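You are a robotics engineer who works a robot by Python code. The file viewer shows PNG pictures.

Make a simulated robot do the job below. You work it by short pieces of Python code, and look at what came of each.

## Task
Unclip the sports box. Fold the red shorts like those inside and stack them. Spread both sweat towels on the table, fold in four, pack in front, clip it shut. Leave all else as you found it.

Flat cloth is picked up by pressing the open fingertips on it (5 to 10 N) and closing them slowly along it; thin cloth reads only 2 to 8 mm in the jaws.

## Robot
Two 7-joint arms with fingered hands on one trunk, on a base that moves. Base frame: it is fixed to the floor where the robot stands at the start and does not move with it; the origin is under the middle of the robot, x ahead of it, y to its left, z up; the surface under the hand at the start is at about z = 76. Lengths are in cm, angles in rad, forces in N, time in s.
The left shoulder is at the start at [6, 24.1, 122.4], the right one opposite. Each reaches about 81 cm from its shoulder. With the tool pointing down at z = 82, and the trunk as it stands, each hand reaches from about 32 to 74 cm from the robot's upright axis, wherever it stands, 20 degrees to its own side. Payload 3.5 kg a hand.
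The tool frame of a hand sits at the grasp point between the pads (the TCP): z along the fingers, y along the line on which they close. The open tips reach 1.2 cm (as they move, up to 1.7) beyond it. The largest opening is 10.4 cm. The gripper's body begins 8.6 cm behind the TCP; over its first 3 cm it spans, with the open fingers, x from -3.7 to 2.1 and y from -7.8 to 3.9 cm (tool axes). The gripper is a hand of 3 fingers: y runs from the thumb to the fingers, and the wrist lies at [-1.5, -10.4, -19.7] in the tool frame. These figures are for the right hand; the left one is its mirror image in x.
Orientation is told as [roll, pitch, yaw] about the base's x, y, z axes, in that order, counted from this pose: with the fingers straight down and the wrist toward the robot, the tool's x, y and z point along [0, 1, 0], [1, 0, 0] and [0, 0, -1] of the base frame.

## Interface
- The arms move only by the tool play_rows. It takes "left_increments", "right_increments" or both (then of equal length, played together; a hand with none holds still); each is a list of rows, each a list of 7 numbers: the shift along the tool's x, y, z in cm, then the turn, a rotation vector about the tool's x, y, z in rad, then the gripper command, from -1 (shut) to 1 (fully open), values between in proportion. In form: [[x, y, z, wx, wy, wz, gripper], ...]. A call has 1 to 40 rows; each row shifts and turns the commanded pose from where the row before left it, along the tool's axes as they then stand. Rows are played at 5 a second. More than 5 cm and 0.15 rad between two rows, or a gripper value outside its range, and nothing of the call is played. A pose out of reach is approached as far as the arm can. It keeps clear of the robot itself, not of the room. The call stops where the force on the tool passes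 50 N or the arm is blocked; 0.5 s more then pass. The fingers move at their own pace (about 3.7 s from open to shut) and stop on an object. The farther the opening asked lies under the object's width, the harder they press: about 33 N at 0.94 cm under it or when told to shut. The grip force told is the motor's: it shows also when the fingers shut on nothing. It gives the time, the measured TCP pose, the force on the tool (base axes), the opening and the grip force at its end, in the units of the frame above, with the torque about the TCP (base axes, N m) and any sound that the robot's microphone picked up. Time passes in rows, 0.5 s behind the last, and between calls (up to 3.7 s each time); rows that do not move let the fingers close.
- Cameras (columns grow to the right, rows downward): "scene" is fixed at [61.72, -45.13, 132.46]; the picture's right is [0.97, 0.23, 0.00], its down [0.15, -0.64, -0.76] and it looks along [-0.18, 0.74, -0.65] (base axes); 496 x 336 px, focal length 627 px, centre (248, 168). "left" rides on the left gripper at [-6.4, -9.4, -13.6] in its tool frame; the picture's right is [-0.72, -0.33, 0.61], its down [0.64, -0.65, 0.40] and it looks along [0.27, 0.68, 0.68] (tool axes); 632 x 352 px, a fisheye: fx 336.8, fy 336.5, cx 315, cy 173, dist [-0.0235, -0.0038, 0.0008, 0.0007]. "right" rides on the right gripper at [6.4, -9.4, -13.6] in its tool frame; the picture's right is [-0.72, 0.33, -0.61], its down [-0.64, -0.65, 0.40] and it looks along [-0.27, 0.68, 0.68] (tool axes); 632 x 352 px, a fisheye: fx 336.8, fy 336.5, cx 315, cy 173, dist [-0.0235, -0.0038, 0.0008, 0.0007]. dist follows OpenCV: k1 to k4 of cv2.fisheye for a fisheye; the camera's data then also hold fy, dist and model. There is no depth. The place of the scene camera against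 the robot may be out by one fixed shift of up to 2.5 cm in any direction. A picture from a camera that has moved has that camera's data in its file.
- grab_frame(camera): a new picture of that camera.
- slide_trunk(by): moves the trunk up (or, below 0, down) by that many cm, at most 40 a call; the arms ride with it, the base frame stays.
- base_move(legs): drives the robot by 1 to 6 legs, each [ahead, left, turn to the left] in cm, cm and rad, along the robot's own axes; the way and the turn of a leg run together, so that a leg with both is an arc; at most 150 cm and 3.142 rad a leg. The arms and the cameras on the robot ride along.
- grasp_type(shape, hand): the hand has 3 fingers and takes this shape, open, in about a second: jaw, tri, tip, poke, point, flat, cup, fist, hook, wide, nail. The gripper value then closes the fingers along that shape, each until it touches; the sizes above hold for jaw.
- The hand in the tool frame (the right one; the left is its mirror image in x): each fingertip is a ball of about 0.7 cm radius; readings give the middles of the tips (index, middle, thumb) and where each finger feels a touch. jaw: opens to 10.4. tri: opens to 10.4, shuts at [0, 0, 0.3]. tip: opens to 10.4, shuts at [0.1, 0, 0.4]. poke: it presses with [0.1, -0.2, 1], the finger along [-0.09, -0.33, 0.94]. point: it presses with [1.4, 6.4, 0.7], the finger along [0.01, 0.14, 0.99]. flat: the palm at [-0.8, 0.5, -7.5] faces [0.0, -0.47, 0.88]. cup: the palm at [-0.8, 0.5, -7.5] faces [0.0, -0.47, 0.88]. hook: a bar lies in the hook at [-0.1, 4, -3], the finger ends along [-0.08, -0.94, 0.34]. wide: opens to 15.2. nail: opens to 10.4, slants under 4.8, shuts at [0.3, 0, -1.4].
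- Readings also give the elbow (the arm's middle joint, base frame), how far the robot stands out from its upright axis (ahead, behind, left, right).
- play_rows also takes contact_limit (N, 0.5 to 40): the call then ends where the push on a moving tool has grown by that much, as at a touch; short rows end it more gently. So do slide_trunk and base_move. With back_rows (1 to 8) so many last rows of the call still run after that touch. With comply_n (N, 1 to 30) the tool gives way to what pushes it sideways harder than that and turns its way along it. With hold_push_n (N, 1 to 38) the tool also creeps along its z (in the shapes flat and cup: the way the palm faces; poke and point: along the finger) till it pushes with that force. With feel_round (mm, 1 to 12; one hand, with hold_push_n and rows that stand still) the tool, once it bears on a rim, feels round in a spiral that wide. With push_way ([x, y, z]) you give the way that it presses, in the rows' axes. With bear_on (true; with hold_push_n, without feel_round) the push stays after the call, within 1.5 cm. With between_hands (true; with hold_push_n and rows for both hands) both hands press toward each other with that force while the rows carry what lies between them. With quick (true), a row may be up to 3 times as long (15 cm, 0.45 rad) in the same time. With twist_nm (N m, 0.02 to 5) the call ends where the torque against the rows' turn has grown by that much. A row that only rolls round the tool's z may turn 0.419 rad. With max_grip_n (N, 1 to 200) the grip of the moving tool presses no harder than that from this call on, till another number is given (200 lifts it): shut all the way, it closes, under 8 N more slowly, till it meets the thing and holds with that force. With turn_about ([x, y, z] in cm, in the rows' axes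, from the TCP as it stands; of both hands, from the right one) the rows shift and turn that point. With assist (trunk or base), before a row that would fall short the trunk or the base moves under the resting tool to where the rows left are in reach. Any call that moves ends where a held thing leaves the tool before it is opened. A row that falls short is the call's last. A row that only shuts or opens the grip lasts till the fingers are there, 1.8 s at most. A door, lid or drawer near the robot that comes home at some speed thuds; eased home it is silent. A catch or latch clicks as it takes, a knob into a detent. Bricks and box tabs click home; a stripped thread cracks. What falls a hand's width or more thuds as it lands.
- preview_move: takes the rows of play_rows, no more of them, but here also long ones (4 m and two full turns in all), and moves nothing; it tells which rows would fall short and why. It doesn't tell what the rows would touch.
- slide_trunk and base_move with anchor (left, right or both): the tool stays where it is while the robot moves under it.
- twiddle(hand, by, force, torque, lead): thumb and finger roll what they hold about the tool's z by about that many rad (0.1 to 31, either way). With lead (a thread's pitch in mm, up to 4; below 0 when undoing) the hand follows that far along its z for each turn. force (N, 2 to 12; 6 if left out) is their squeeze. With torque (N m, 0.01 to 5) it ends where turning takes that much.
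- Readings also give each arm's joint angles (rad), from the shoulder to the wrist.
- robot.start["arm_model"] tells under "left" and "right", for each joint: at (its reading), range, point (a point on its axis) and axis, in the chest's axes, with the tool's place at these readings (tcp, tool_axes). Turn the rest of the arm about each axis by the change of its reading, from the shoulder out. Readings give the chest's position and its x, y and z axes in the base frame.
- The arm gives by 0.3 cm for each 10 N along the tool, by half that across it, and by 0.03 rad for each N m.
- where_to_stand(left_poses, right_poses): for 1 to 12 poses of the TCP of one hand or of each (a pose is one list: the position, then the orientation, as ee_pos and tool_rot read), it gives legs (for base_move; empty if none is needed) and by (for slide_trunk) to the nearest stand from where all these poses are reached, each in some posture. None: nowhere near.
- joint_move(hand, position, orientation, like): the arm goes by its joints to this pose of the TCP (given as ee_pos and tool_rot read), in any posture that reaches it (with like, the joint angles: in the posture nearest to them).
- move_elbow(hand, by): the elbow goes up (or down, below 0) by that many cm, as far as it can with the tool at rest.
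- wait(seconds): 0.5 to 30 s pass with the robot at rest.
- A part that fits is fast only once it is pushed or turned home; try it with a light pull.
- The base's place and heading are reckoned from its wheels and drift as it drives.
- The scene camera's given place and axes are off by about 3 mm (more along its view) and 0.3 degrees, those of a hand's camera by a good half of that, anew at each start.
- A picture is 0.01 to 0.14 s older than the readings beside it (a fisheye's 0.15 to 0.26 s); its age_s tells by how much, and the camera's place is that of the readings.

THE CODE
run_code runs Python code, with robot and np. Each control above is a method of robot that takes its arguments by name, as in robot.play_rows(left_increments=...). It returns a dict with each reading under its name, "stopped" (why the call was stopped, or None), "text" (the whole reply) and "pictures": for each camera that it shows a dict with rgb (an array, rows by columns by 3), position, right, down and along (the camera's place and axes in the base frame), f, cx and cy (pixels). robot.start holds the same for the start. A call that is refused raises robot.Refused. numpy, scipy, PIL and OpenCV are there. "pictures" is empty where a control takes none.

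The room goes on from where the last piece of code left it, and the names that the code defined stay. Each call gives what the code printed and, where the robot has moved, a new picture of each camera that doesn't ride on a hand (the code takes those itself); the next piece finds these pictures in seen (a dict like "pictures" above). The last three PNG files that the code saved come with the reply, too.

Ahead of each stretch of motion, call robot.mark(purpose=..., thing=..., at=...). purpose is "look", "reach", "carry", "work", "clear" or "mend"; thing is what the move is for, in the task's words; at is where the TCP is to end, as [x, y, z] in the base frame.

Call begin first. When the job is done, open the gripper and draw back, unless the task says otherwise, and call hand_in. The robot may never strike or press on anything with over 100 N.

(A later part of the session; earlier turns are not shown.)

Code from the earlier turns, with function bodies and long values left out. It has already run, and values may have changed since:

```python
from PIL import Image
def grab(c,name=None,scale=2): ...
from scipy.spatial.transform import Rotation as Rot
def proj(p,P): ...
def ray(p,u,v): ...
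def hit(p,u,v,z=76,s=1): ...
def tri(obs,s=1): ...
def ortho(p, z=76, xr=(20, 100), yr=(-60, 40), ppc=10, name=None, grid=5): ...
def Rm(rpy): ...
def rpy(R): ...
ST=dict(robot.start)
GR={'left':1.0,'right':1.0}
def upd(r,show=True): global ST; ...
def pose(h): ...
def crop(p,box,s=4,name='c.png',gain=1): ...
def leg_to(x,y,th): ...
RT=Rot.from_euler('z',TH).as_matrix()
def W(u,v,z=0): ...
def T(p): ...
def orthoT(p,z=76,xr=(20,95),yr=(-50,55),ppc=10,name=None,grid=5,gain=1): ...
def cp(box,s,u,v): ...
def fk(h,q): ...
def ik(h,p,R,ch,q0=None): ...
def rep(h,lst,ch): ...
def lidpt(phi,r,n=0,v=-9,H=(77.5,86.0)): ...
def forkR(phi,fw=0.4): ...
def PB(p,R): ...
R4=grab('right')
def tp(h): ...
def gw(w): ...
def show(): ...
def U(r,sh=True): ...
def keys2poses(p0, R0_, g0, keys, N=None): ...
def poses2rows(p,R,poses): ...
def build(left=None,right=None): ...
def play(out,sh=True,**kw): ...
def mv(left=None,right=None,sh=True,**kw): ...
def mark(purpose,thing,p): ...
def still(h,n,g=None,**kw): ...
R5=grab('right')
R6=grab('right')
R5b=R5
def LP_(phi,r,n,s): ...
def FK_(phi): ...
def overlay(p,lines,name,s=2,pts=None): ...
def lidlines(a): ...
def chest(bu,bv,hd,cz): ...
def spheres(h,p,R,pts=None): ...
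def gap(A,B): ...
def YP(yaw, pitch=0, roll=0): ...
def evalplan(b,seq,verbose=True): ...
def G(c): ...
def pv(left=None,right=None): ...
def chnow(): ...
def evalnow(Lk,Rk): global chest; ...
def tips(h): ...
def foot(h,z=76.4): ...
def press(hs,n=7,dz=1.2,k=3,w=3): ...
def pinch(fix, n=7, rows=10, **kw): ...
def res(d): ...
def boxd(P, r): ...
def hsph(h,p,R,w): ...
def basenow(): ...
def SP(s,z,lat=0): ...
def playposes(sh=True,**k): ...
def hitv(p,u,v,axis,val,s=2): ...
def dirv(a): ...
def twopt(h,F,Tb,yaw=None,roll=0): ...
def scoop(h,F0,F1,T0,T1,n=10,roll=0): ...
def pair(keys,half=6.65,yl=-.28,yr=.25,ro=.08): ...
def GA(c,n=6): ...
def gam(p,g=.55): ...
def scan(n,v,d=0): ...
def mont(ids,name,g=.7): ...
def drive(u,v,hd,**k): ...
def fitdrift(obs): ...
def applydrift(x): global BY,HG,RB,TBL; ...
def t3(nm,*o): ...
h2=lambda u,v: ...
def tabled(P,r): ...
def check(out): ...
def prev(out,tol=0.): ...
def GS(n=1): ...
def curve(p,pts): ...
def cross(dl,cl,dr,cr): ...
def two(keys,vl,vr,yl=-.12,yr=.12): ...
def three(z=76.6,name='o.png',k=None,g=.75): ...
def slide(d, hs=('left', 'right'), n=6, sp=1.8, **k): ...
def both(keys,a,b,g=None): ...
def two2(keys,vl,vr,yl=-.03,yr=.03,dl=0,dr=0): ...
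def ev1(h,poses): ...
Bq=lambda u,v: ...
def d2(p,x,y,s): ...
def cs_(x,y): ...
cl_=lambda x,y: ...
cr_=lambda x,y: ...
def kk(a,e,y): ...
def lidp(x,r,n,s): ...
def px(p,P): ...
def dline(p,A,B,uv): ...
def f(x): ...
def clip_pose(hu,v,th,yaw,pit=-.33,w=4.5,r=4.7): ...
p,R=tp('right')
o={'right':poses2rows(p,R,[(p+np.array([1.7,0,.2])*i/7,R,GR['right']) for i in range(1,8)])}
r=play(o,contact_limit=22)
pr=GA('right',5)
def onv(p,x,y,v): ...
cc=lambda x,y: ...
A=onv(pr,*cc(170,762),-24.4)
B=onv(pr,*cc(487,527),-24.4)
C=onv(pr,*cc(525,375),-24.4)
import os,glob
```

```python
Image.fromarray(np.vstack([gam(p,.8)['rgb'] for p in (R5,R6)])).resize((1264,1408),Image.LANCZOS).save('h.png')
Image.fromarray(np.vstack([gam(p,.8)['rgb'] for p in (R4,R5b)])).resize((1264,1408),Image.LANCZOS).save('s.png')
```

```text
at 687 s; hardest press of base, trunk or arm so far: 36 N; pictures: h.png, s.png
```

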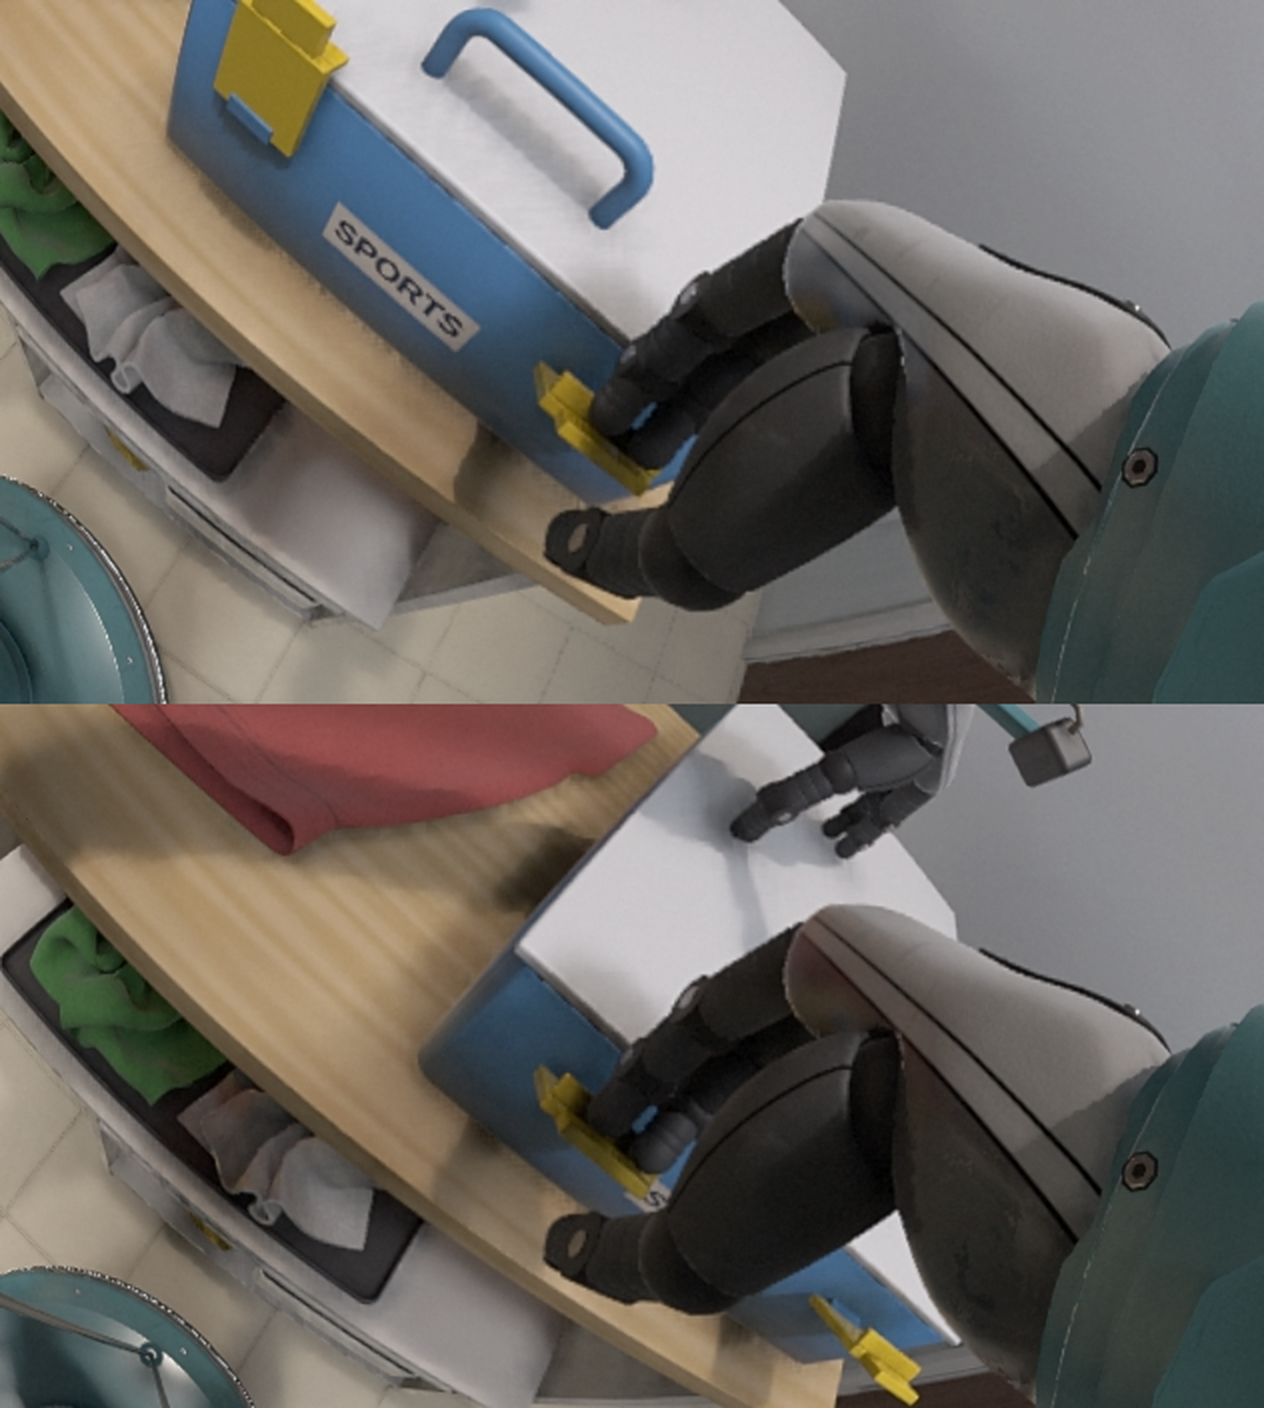

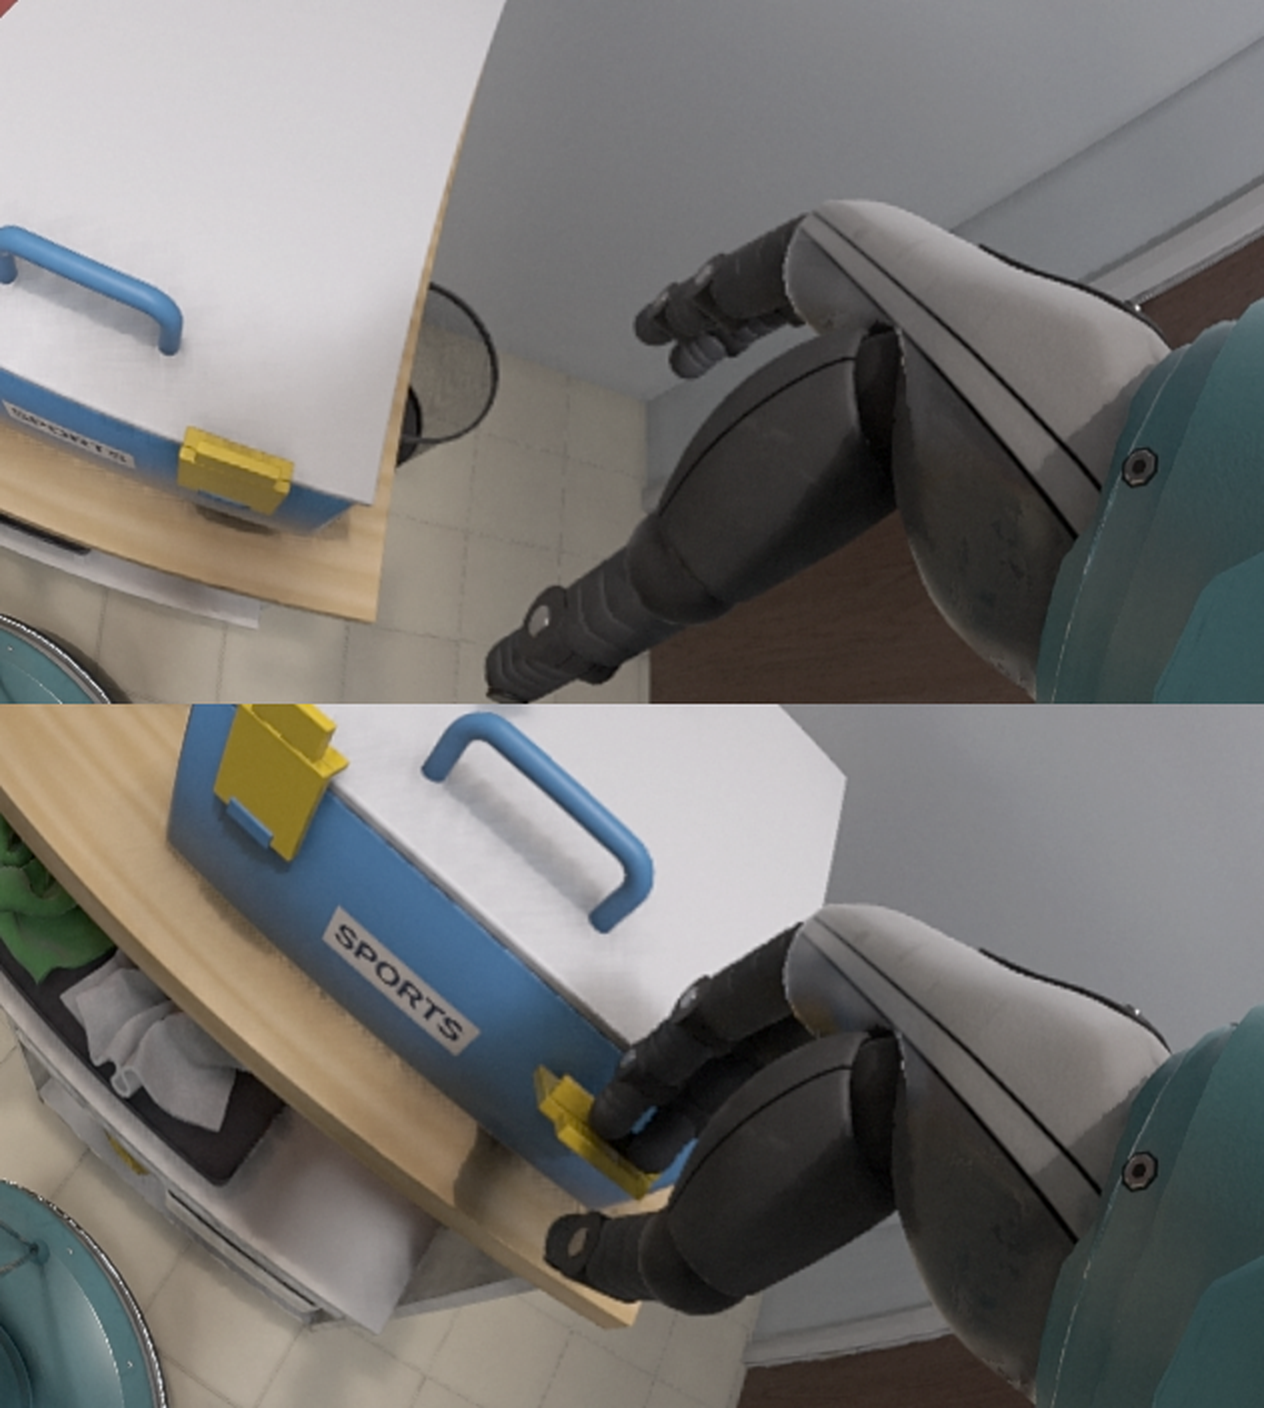

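```python
Image.fromarray(gam(R5b,.8)['rgb'][0:100,90:220]).resize((1300,1000),Image.BICUBIC).save('h.png')
Image.fromarray(gam(R4,.8)['rgb'][190:280,70:190]).resize((1200,900),Image.BICUBIC).save('s.png')
```

```text
at 687 s; hardest press of base, trunk or arm so far: 36 N; pictures: h.png, s.png
```

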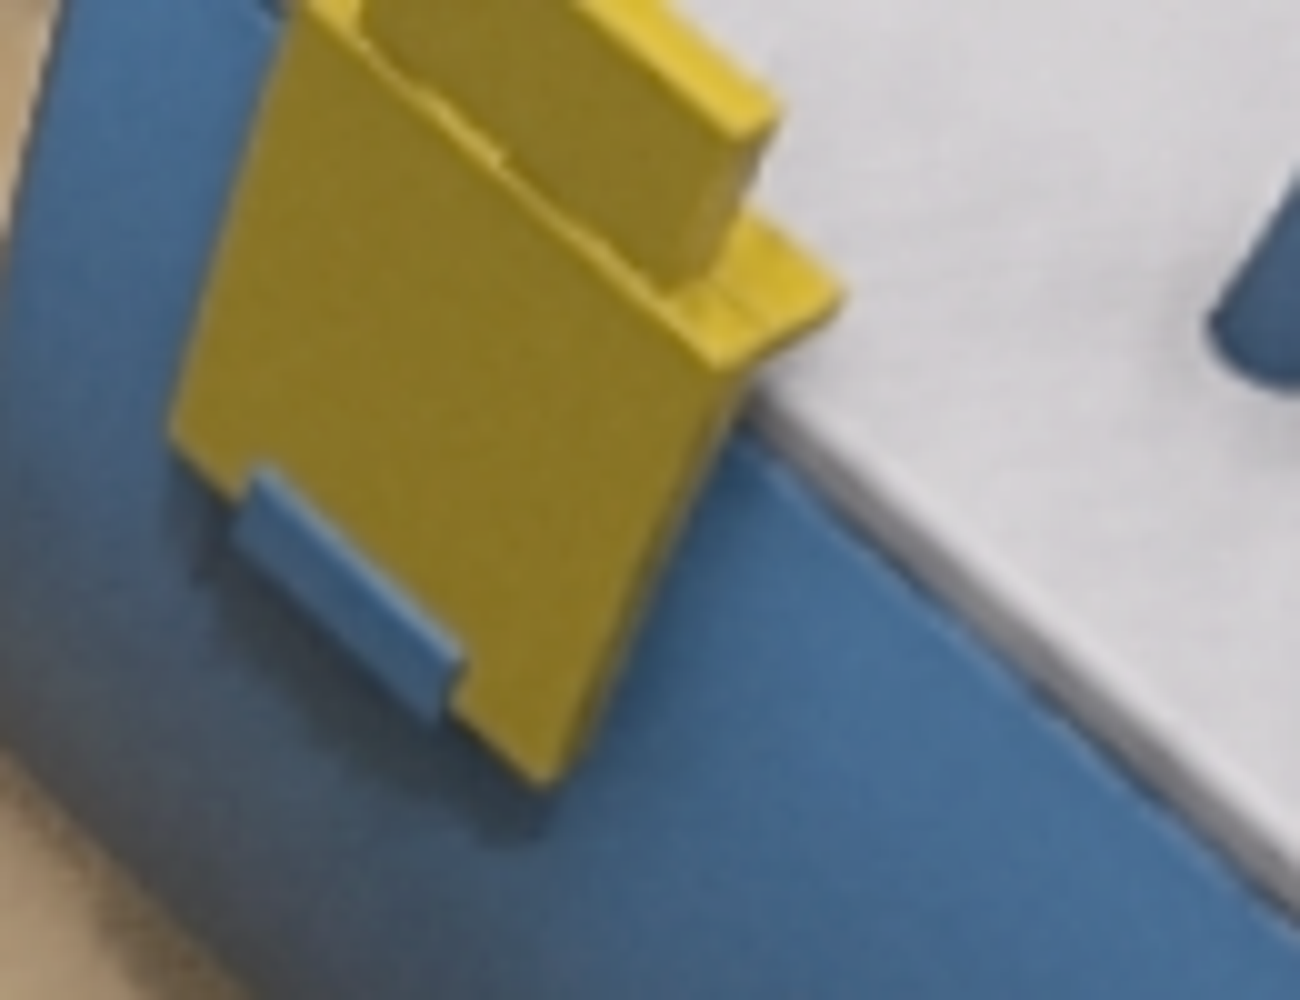

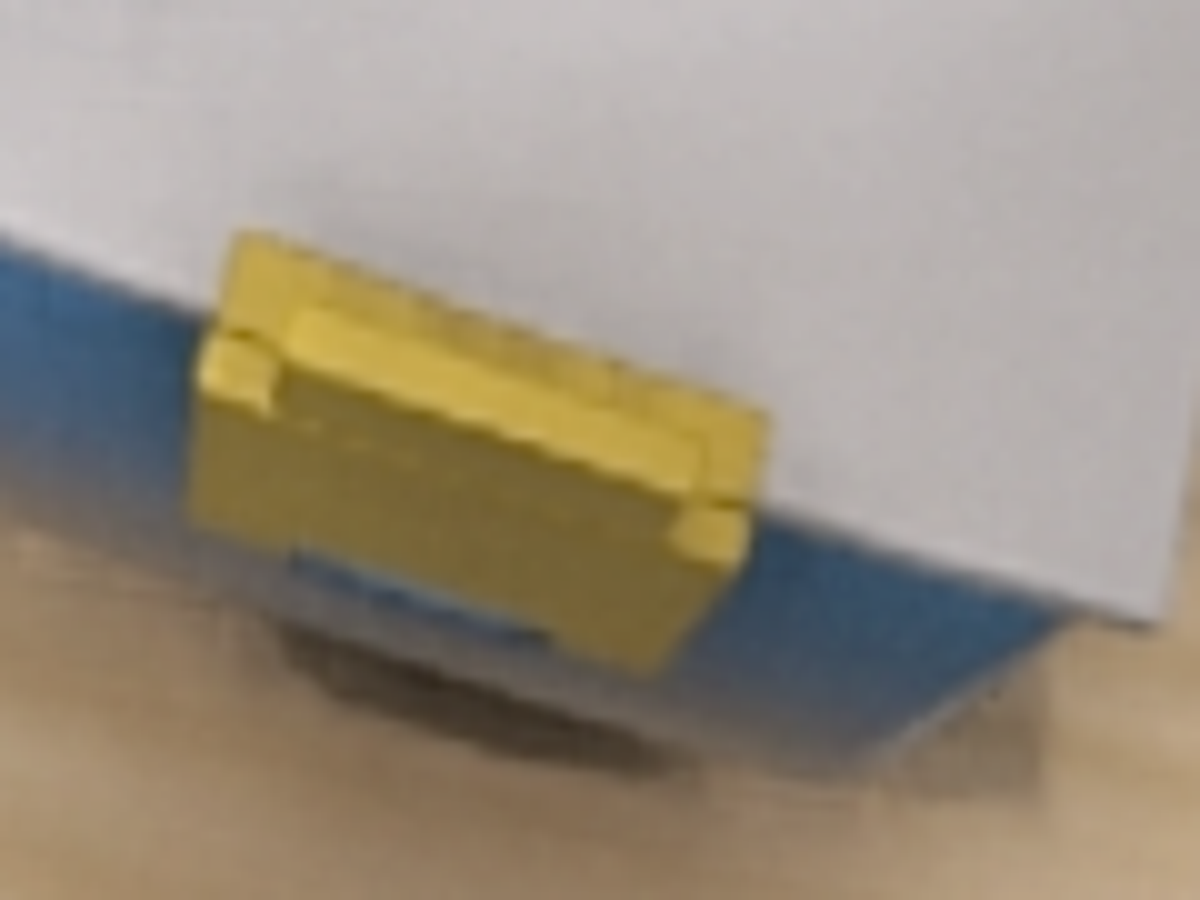

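```python
def clipmeas(p,bot,top,tip,e1,e2):
    E1=hit(p,*e1,86.15);E2=hit(p,*e2,86.15);t=(E2-E1)/np.linalg.norm(E2-E1);n=np.array([t[1],-t[0],0]);c=p['position']
    if (E1-c)@n<0: n=-n
    Tp=hit(p,*top,86.65)
    def on(px):
        d=ray(p,*px);return c+d*((Tp-c)@t)/(d@t)
    B=on(bot);H=on(tip)
    print('tilt %.3f  outer face %.2f  hook tip %.2f  len %.2f'%(np.arctan2((B-Tp)@n,Tp[2]-B[2]),(Tp-E1)@n,(H-E1)@n,Tp[2]-B[2]))
c5=lambda x,y:(90+(x+.5)/10-.5,(y+.5)/10-.5)
clipmeas(R5b,c5(543,790),c5(718,368),c5(848,295),c5(800,405),c5(1295,858))
clipmeas(pr,cc(170,762),cc(487,527),cc(525,372),cc(5,150),cc(470,462))
```

```text
tilt 0.007  outer face -0.74  hook tip 0.49  len 4.19
tilt 0.058  outer face -0.88  hook tip 0.44  len 4.04
at 687 s; hardest press of base, trunk or arm so far: 36 N; pictures: none, as the robot has not moved
```

```python
p,R=tp('right')
o={'right':poses2rows(p,R,[(p+np.array([1.5,0,0])*i/6,R,GR['right']) for i in range(1,7)])}
r=play(o,contact_limit=14)
print([l for l in r['text'].split('\n') if not l.startswith(('left','right','chest','robot','stands','trunk'))])
print(tips('right').round(2))
pr=GA('right',5)
overlay(gam(pr,.8),lidlines(0),'h.png')
Image.fromarray(gam(pr,.8)['rgb'][220:350,180:340]).resize((1280,1040),Image.BICUBIC).save('s.png')
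```

```text
t 689.1 stopped: stopped in row 6 (right hand): the force on the tool changed by as much as was asked; the commanded pose now lies on the row's line, as far along as the tool got
  left [ 57.52 -12.83  87.41] [-0.01 -0.   -0.6 ] F [ 1.9 -2.2 19.4] w 2.92 gf 0.1
  right [ 39.37 -26.89  87.99] [-0.   -0.35 -0.14] F [-18.4  -1.8   0.7] w 4.48 gf 0.0
  | left_still pressing with: 20
  | left_touch: [-, -, [-0.31, -2.52, 1.17]]
  | right_touch: [-, -, [0.07, -2.77, 0.55]]
  | right joints allow a turn about the tool's z of: [1.571, -1.571]
  | heard: click
  | hardest press of base, trunk or arm so far: 36 N
  | stops so far: 1
  | stopped in row 6 (right hand): the force on the tool changed by as much as was asked; the commanded pose now lies on the row's line, as far along as the tool got
['clock: 689.1', 'heard: click', 'hardest press of base, trunk or arm so far: 36 N', 'stops so far: 1', "stopped in row 6 (right hand): the force on the tool changed by as much as was asked; the commanded pose now lies on the row's line, as far along as the tool got"]
[[ 42.38 -26.73  88.69]
 [ 42.01 -28.37  88.66]
 [ 36.46 -26.61  86.63]]
at 689 s; hardest press of base, trunk or arm so far: 36 N; pictures: scene, h.png, s.png
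```

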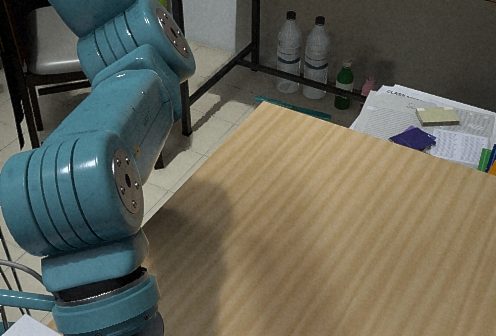

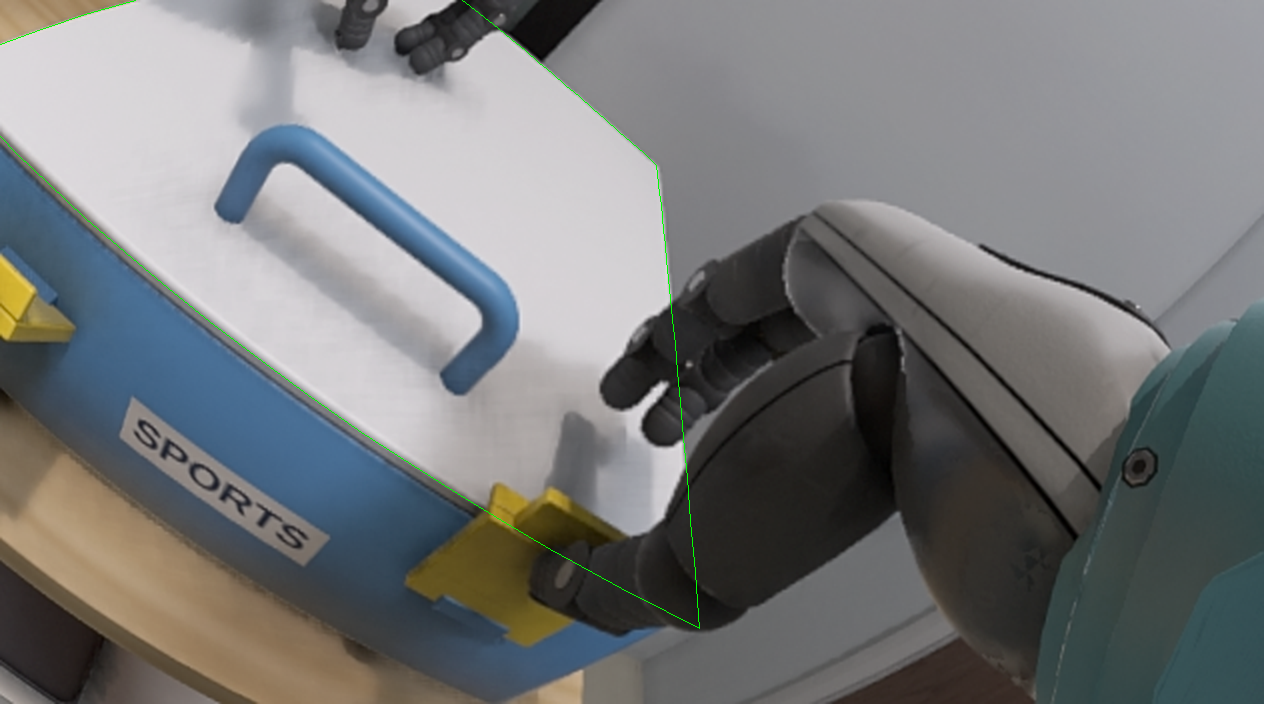

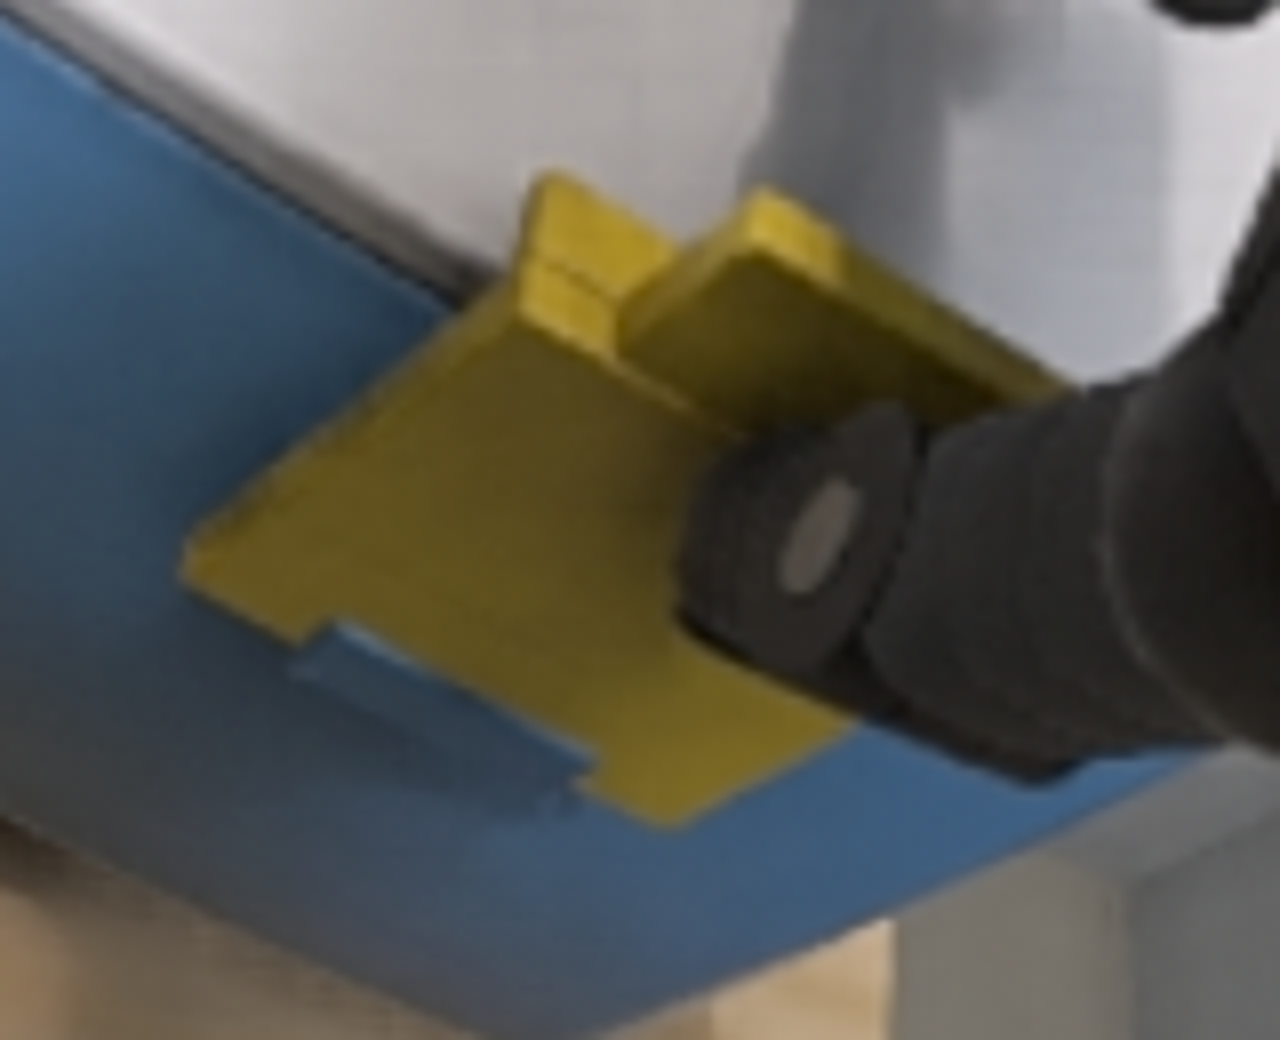

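```python
hb=np.array([[41.7,y,89.1] for y in np.linspace(-14.7,-22.7,17)]+[[41.7,y,z] for y in (-14.7,-22.7) for z in (87,88)])
tabR=np.array([[37.35,y,z] for y in np.linspace(-28.1,-24.9,7) for z in (86.6,87.3,87.9)])
clL=np.array([[38-rr*.72,y,82.5+rr*.69] for y in np.linspace(-12.9,-8.6,9) for rr in (2,3,4,5,5.7)]+[[35.6,y,86.2] for y in np.linspace(-12.9,-8.6,9)])
hu,v,yw=37.9,-10.7,.45
P=[clip_pose(hu-1.4,v,.8,yw,pit=-.38)]+[clip_pose(hu,v,t,yw,pit=-.38) for t in (.78,.6,.42,.28)]
o=build(right=[(2,(37.7,-26.7,88.5),(0,-.36,-.13),None),(5,(36.9,-22,89),(0,-.34,.1),None),(9,(34.9,-15,88.2),(0,-.36,.38),None),(12,P[0][0]+[-.1,-.8,.3],P[0][1],None),(13,*P[0],None)]+[(15+2*i,*q,None) for i,q in enumerate(P[1:])])
p,R=tp('right')
for row in o['right']:
    p=p+R@np.array(row[:3]);R=R@Rot.from_rotvec(row[3:6]).as_matrix();S,rad=hsph('right',p,R,4.5);f=lambda X,t:(np.linalg.norm(S[:,None]-X[None],axis=2)-rad[:,None]-t).min().round(1)
    print(p.round(1),S[2].round(1),'handle',f(hb,.55),'tabR',f(tabR,.2),'clipL',f(clL,.2),'lid',(S[[0,1,3,4],2]-rad[[0,1,3,4]]-86.2).min().round(1))
ok=prev(o,-9)
```

```text
[ 38.4 -26.8  88.3] [ 35.7 -26.5  87. ] handle 2.7 tabR 0.7 clipL 12.4 lid 2.0
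[ 37.7 -26.7  88.5] [ 35.1 -26.4  87.2] handle 2.6 tabR 1.3 clipL 12.3 lid 2.3
[ 37.4 -25.8  88.7] [ 34.7 -25.6  87.4] handle 1.8 tabR 1.7 clipL 11.8 lid 2.5
[ 37.2 -23.9  88.9] [ 34.5 -23.9  87.6] handle 0.5 tabR 2.1 clipL 10.2 lid 2.6
[ 36.9 -22.   89. ] [ 34.2 -22.3  87.7] handle 0.6 tabR 2.8 clipL 8.5 lid 2.7
[ 36.4 -20.3  88.9] [ 33.8 -20.8  87.7] handle 1.0 tabR 3.9 clipL 7.0 lid 2.6
[ 35.8 -18.5  88.7] [ 33.2 -19.2  87.5] handle 1.6 tabR 5.5 clipL 5.1 lid 2.5
[ 35.2 -16.7  88.5] [ 32.7 -17.6  87.2] handle 2.1 tabR 7.3 clipL 3.4 lid 2.2
[ 34.9 -15.   88.2] [ 32.4 -16.   86.9] handle 2.4 tabR 9.1 clipL 2.3 lid 2.0
[ 34.8 -13.3  87.8] [ 32.4 -14.4  86.5] handle 2.8 tabR 10.6 clipL 1.1 lid 1.6
[ 34.8 -11.6  87.3] [ 32.4 -12.8  85.9] handle 3.7 tabR 11.8 clipL 0.6 lid 1.1
[ 34.8 -10.4  86.8] [ 32.4 -11.5  85.5] handle 4.7 tabR 12.4 clipL 0.8 lid 0.6
[34.9 -9.6 86.5] [ 32.5 -10.7  85.2] handle 5.1 tabR 12.8 clipL 0.9 lid 0.3
[35.6 -9.6 86.5] [ 33.2 -10.7  85.2] handle 4.7 tabR 12.4 clipL 0.5 lid 0.4
[36.3 -9.6 86.6] [ 34.  -10.7  85.2] handle 4.3 tabR 12.0 clipL -0.1 lid 0.4
[36.6 -9.6 86.9] [ 34.3 -10.7  85.5] handle 4.2 tabR 12.0 clipL -0.5 lid 0.7
[36.9 -9.6 87.3] [ 34.5 -10.7  85.9] handle 4.3 tabR 12.0 clipL -0.8 lid 1.1
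[37.2 -9.6 87.6] [ 34.9 -10.7  86.2] handle 4.3 tabR 12.0 clipL -0.4 lid 1.4
[37.6 -9.6 87.8] [ 35.2 -10.7  86.4] handle 4.2 tabR 12.0 clipL -0.5 lid 1.6
[37.9 -9.6 88. ] [ 35.5 -10.7  86.6] handle 4.2 tabR 11.9 clipL -0.5 lid 1.8
[38.1 -9.6 88.1] [ 35.8 -10.7  86.8] handle 4.1 tabR 11.9 clipL -0.3 lid 2.0
CHECK right box -0.8 (row 0 part 2) table 10.7 (row 14 part 5);  hands 5.5 (row 20)
PREVIEW 21 every row is in reach
at 689 s; hardest press of base, trunk or arm so far: 36 N; pictures: scene
```

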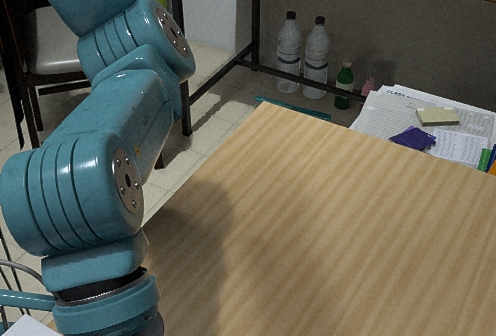

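```python
mark('reach','sports box clip',P[0][0])
o=build(right=[(2,(37.3,-26.7,88.5),(0,-.35,-.13),None),(5,(36.0,-22,89),(0,-.33,.1),None),(9,(34.3,-15,88.3),(0,-.35,.38),None),(12,P[0][0]+[-.6,-.8,.3],P[0][1],None),(13,P[0][0]+[-.4,0,0],P[0][1],None)])
if prev(o,-9): r=play(o)
print(tips('right').round(1))
pr=GA('right',3);overlay(gam(pr,.8),lidlines(0),'h.png')
```

```text
CHECK right box -0.8 (row 0 part 2) table 11.0 (row 12 part 5);  hands 9.2 (row 9)
PREVIEW 13 every row is in reach
t 692.1 stopped: None
  left [ 57.65 -12.87  87.4 ] [-0.01 -0.01 -0.6 ] F [ 1.4 -1.8 20.2] w 3.07 gf 0.1
  right [35.45 -9.57 86.66] [-0.02 -0.4   0.44] F [ 0.6 -0.2 -0.2] w 4.29 gf 0.1
  | left_still pressing with: 20
  | left_touch: [[-1.04, 2.26, 1.24], -, [-0.42, -2.75, 1.19]]
  | right joints allow a turn about the tool's z of: [0.349, -4.363]
  | hardest press of base, trunk or arm so far: 36 N
  | stops so far: 1
[[ 37.8  -7.8  87.5]
 [ 38.4  -9.4  87.5]
 [ 33.1 -10.7  85.2]]
at 692 s; hardest press of base, trunk or arm so far: 36 N; pictures: scene, h.png
```

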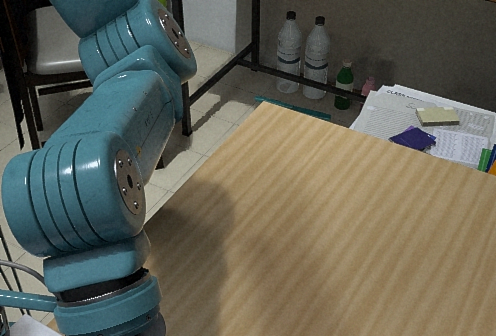

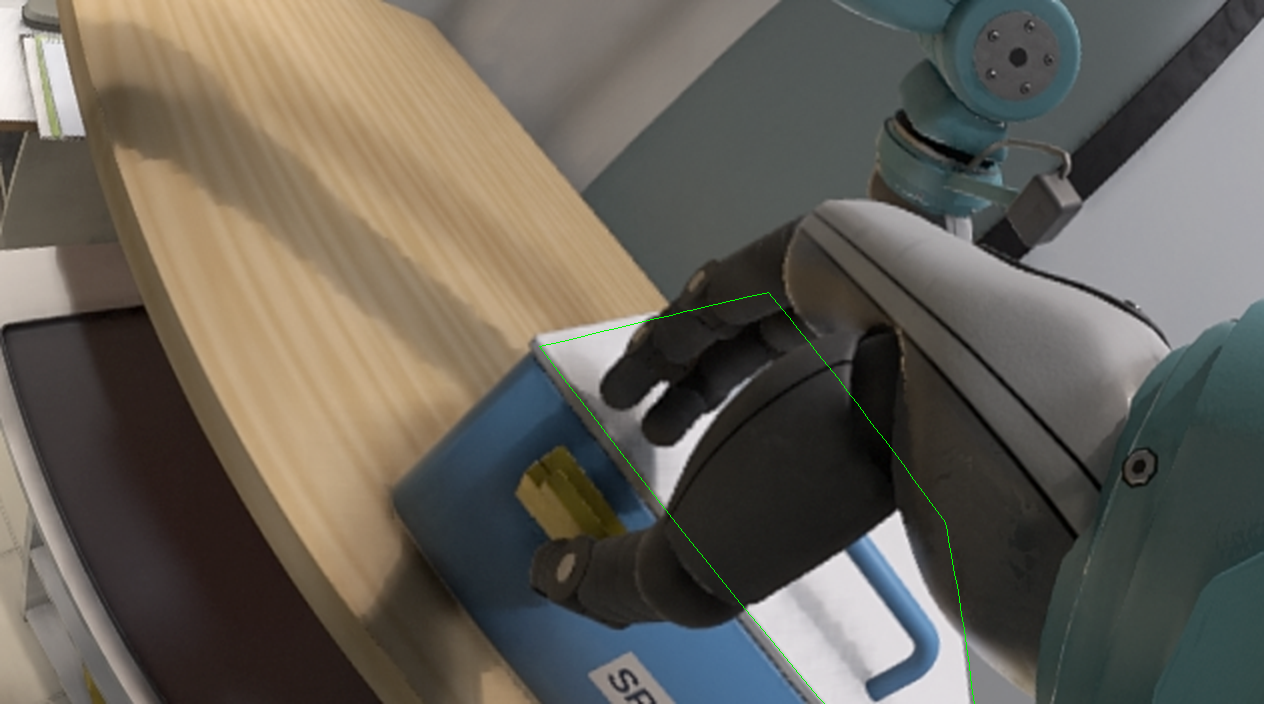

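```python
pe=P[-1][0]+[2.9,0,.2]
mark('work','sports box clip',pe)
o=build(right=[(1,*P[1],None),(3,*P[2],None),(5,*P[3],None),(7,*P[4],None),(17,pe,P[4][1],None)])
if prev(o,-9): r=play(o,contact_limit=23)
print([l for l in r['text'].split('\n') if not l.startswith(('left','right','chest','robot','stands','trunk'))])
print(tips('right').round(2))
pr=GA('right',5);overlay(gam(pr,.8),lidlines(0),'h.png')
```

```text
CHECK right box -0.8 (row 0 part 2) table 10.7 (row 0 part 5);  hands 3.0 (row 16)
PREVIEW 17 every row is in reach
t 696.2 stopped: None
  left [ 57.53 -12.78  87.42] [-0.   -0.01 -0.6 ] F [ 3.2 -1.4 18.7] w 2.96 gf 0.1
  right [40.12 -9.42 88.38] [ 0.02 -0.37  0.44] F [-21.2  -1.6   4.4] w 5.14 gf 0.1
  | left_still pressing with: 20
  | left_touch: [[-1.08, 2.56, 1.18], [0.71, 2.15, 1.15], [-0.3, -2.57, 1.21]]
  | right_touch: [-, -, [0.11, -3.49, 0.45]]
  | right joints allow a turn about the tool's z of: [1.222, -2.443]
  | heard: click
  | hardest press of base, trunk or arm so far: 36 N
  | stops so far: 1
['clock: 696.2', 'heard: click', 'hardest press of base, trunk or arm so far: 36 N', 'stops so far: 1']
[[ 42.52  -7.62  89.15]
 [ 43.13  -9.19  89.09]
 [ 36.84 -10.64  86.72]]
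at 696 s; hardest press of base, trunk or arm so far: 36 N; pictures: scene, h.png
```

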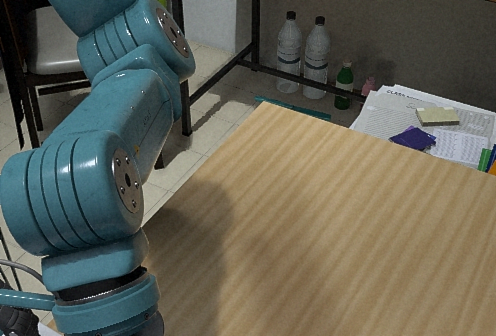

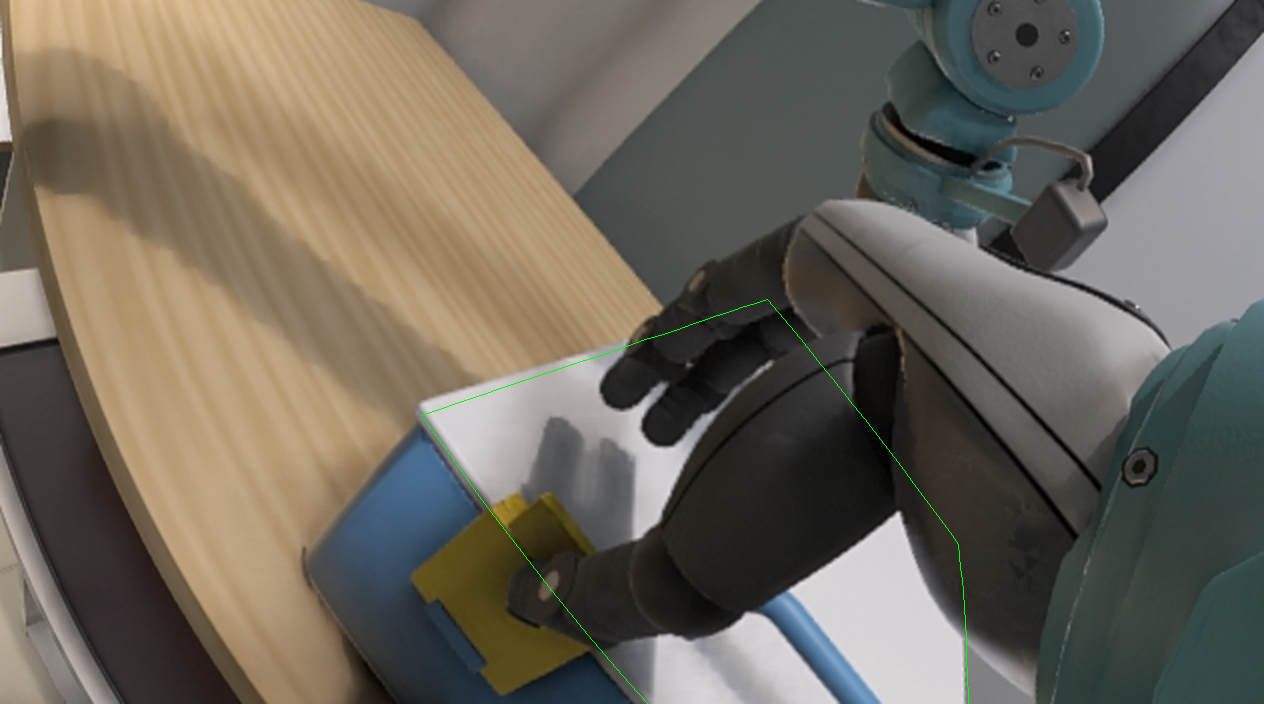

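```python
mark('clear','sports box',(33,-30,98))
o=build(right=[(2,(38.0,-9.6,88.7),(0,-.37,.45),None),(5,(38.2,-11.5,93),(0,-.3,.45),None),(10,(37,-20,96.5),(0,-.28,.2),1),(17,(33,-30,98),(0,-.3,-.1),1)],
        left=[(2,None,None,None),(6,(57.3,-11,92),(0,0,-.6),None),(17,(52,8,100),(0,-.1,-.7),1)])
if prev(o,-9): r=play(o,max_grip_n=200)
print([l for l in r['text'].split('\n') if not l.startswith(('left','right','chest','robot','stands','trunk'))])
pl=GA('left',5);pr=GA('right',8);ps=GS(2)
Image.fromarray(np.vstack([gam(pl,.85)['rgb'],gam(pr,.85)['rgb']])).resize((1264,1408),Image.LANCZOS).save('h.png')
Image.fromarray(orthoT(gam(pr,.85),86.5,xr=(30,48),yr=(-35,-2),ppc=36)).save('o.png')
```

```text
CHECK left box 5.6 (row 2 part 2) table 13.0 (row 0 part 5); right box -0.6 (row 0 part 2) table 12.5 (row 0 part 5);  hands 4.2 (row 4)
PREVIEW 17 right hand would fall short: row 17 (row 17: joint 4 at its end (1 is at the shoulder); short by 0.4 cm and 0.017 rad; the last pose is in reach with the trunk moved by 5.0 cm; with assist the robot looks for a place from which the rows are in reach)
['clock: 696.2', 'heard: click', 'hardest press of base, trunk or arm so far: 36 N', 'stops so far: 1']
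at 696 s; hardest press of base, trunk or arm so far: 36 N; pictures: scene, h.png, o.png
```

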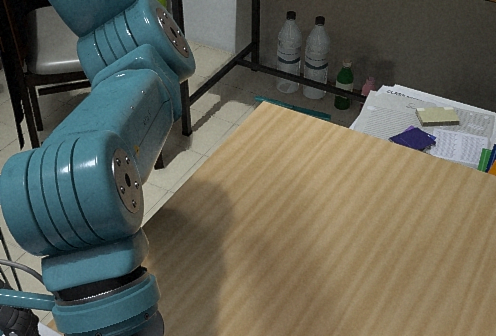

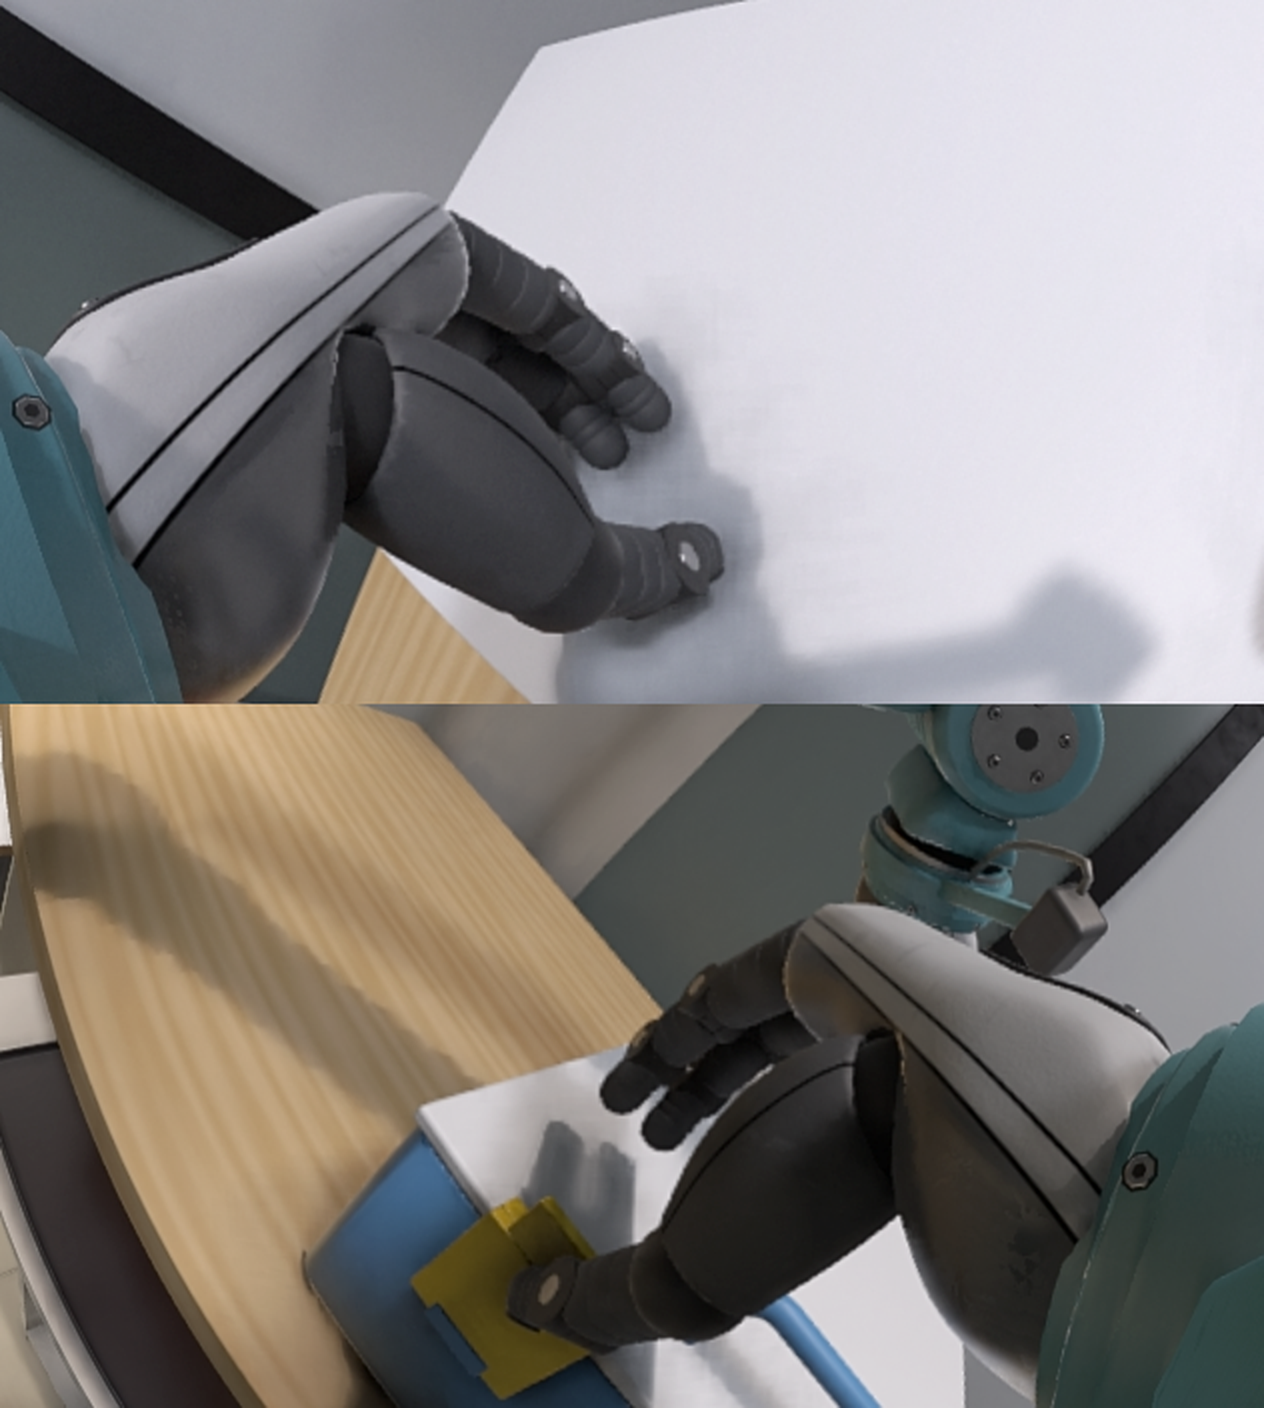

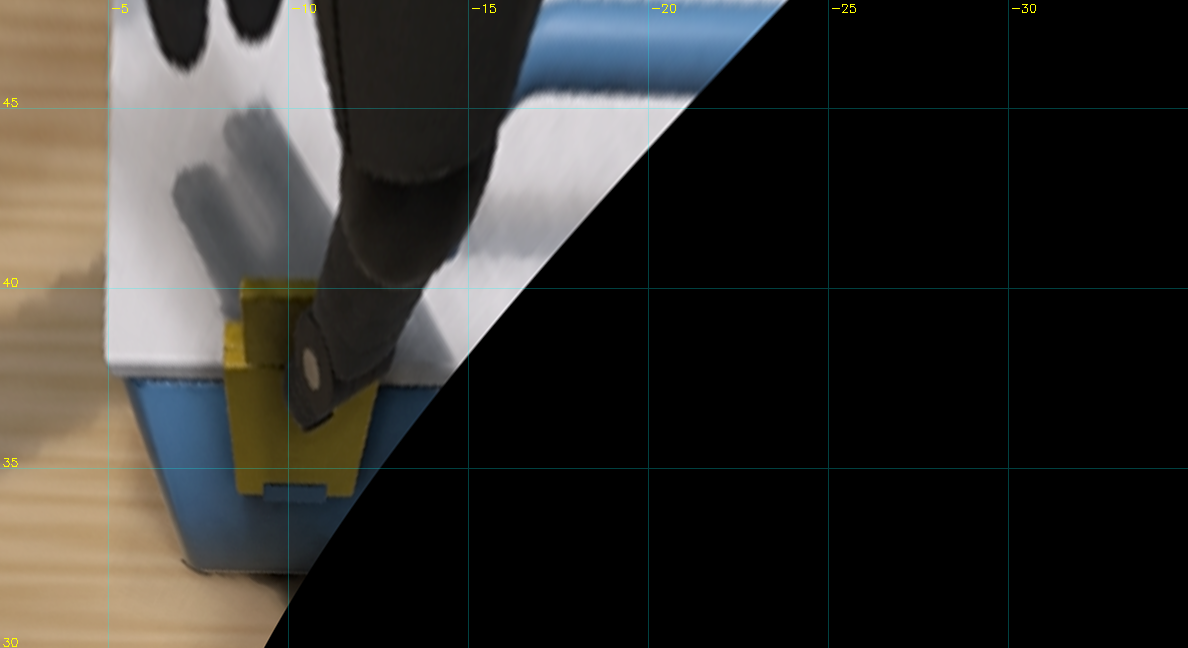

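```python
mark('clear','sports box',(38,-40,100))
o=build(right=[(2,(38.0,-9.6,88.7),(0,-.37,.45),None),(5,(38.2,-11.5,93),(0,-.3,.45),None),(10,(38.5,-21,97),(0,-.24,.3),1),(20,(38,-40,100),(0,-.15,.2),1)],
        left=[(2,None,None,None),(6,(57.3,-11,92),(0,0,-.6),None),(20,(50,10,100),(0,-.1,-.8),1)])
if prev(o,-9): r=play(o,max_grip_n=200)
print([l for l in r['text'].split('\n') if not l.startswith(('left','right','chest','robot','stands','trunk'))])
pl=GA('left',5);pr=GA('right',8);ps=GS(2)
Image.fromarray(np.vstack([gam(pl,.85)['rgb'],gam(pr,.85)['rgb']])).resize((1264,1408),Image.LANCZOS).save('h.png')
k=dict(xr=(30,48),yr=(-35,-2),ppc=30)
Image.fromarray(np.vstack([orthoT(gam(pl,.85),86.5,**k),orthoT(gam(pr,.85),86.5,**k)])).save('o.png')
```

```text
CHECK left box 5.6 (row 2 part 2) table 13.0 (row 0 part 5); right box -0.6 (row 0 part 2) table 12.5 (row 0 part 5);  hands 4.2 (row 4)
PREVIEW 20 every row is in reach
t 701.6 stopped: None
  left [49.91 10.13 98.96] [ 0.01 -0.09 -0.8 ] F [ 0.3  0.6 -0.3] w 10.4 gf 0.1
  right [ 38.85 -40.11  99.99] [-0.   -0.17  0.2 ] F [ 0.9 -0.2 -0.2] w 9.66 gf 0.1
  | left joints allow a turn about the tool's z of: [3.84, -0.349]
  | right joints allow a turn about the tool's z of: [2.443, -3.316]
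  | hardest press of base, trunk or arm so far: 36 N
  | stops so far: 1
['clock: 701.6', 'hardest press of base, trunk or arm so far: 36 N', 'stops so far: 1']
at 707 s; hardest press of base, trunk or arm so far: 36 N; pictures: scene, h.png, o.png
```

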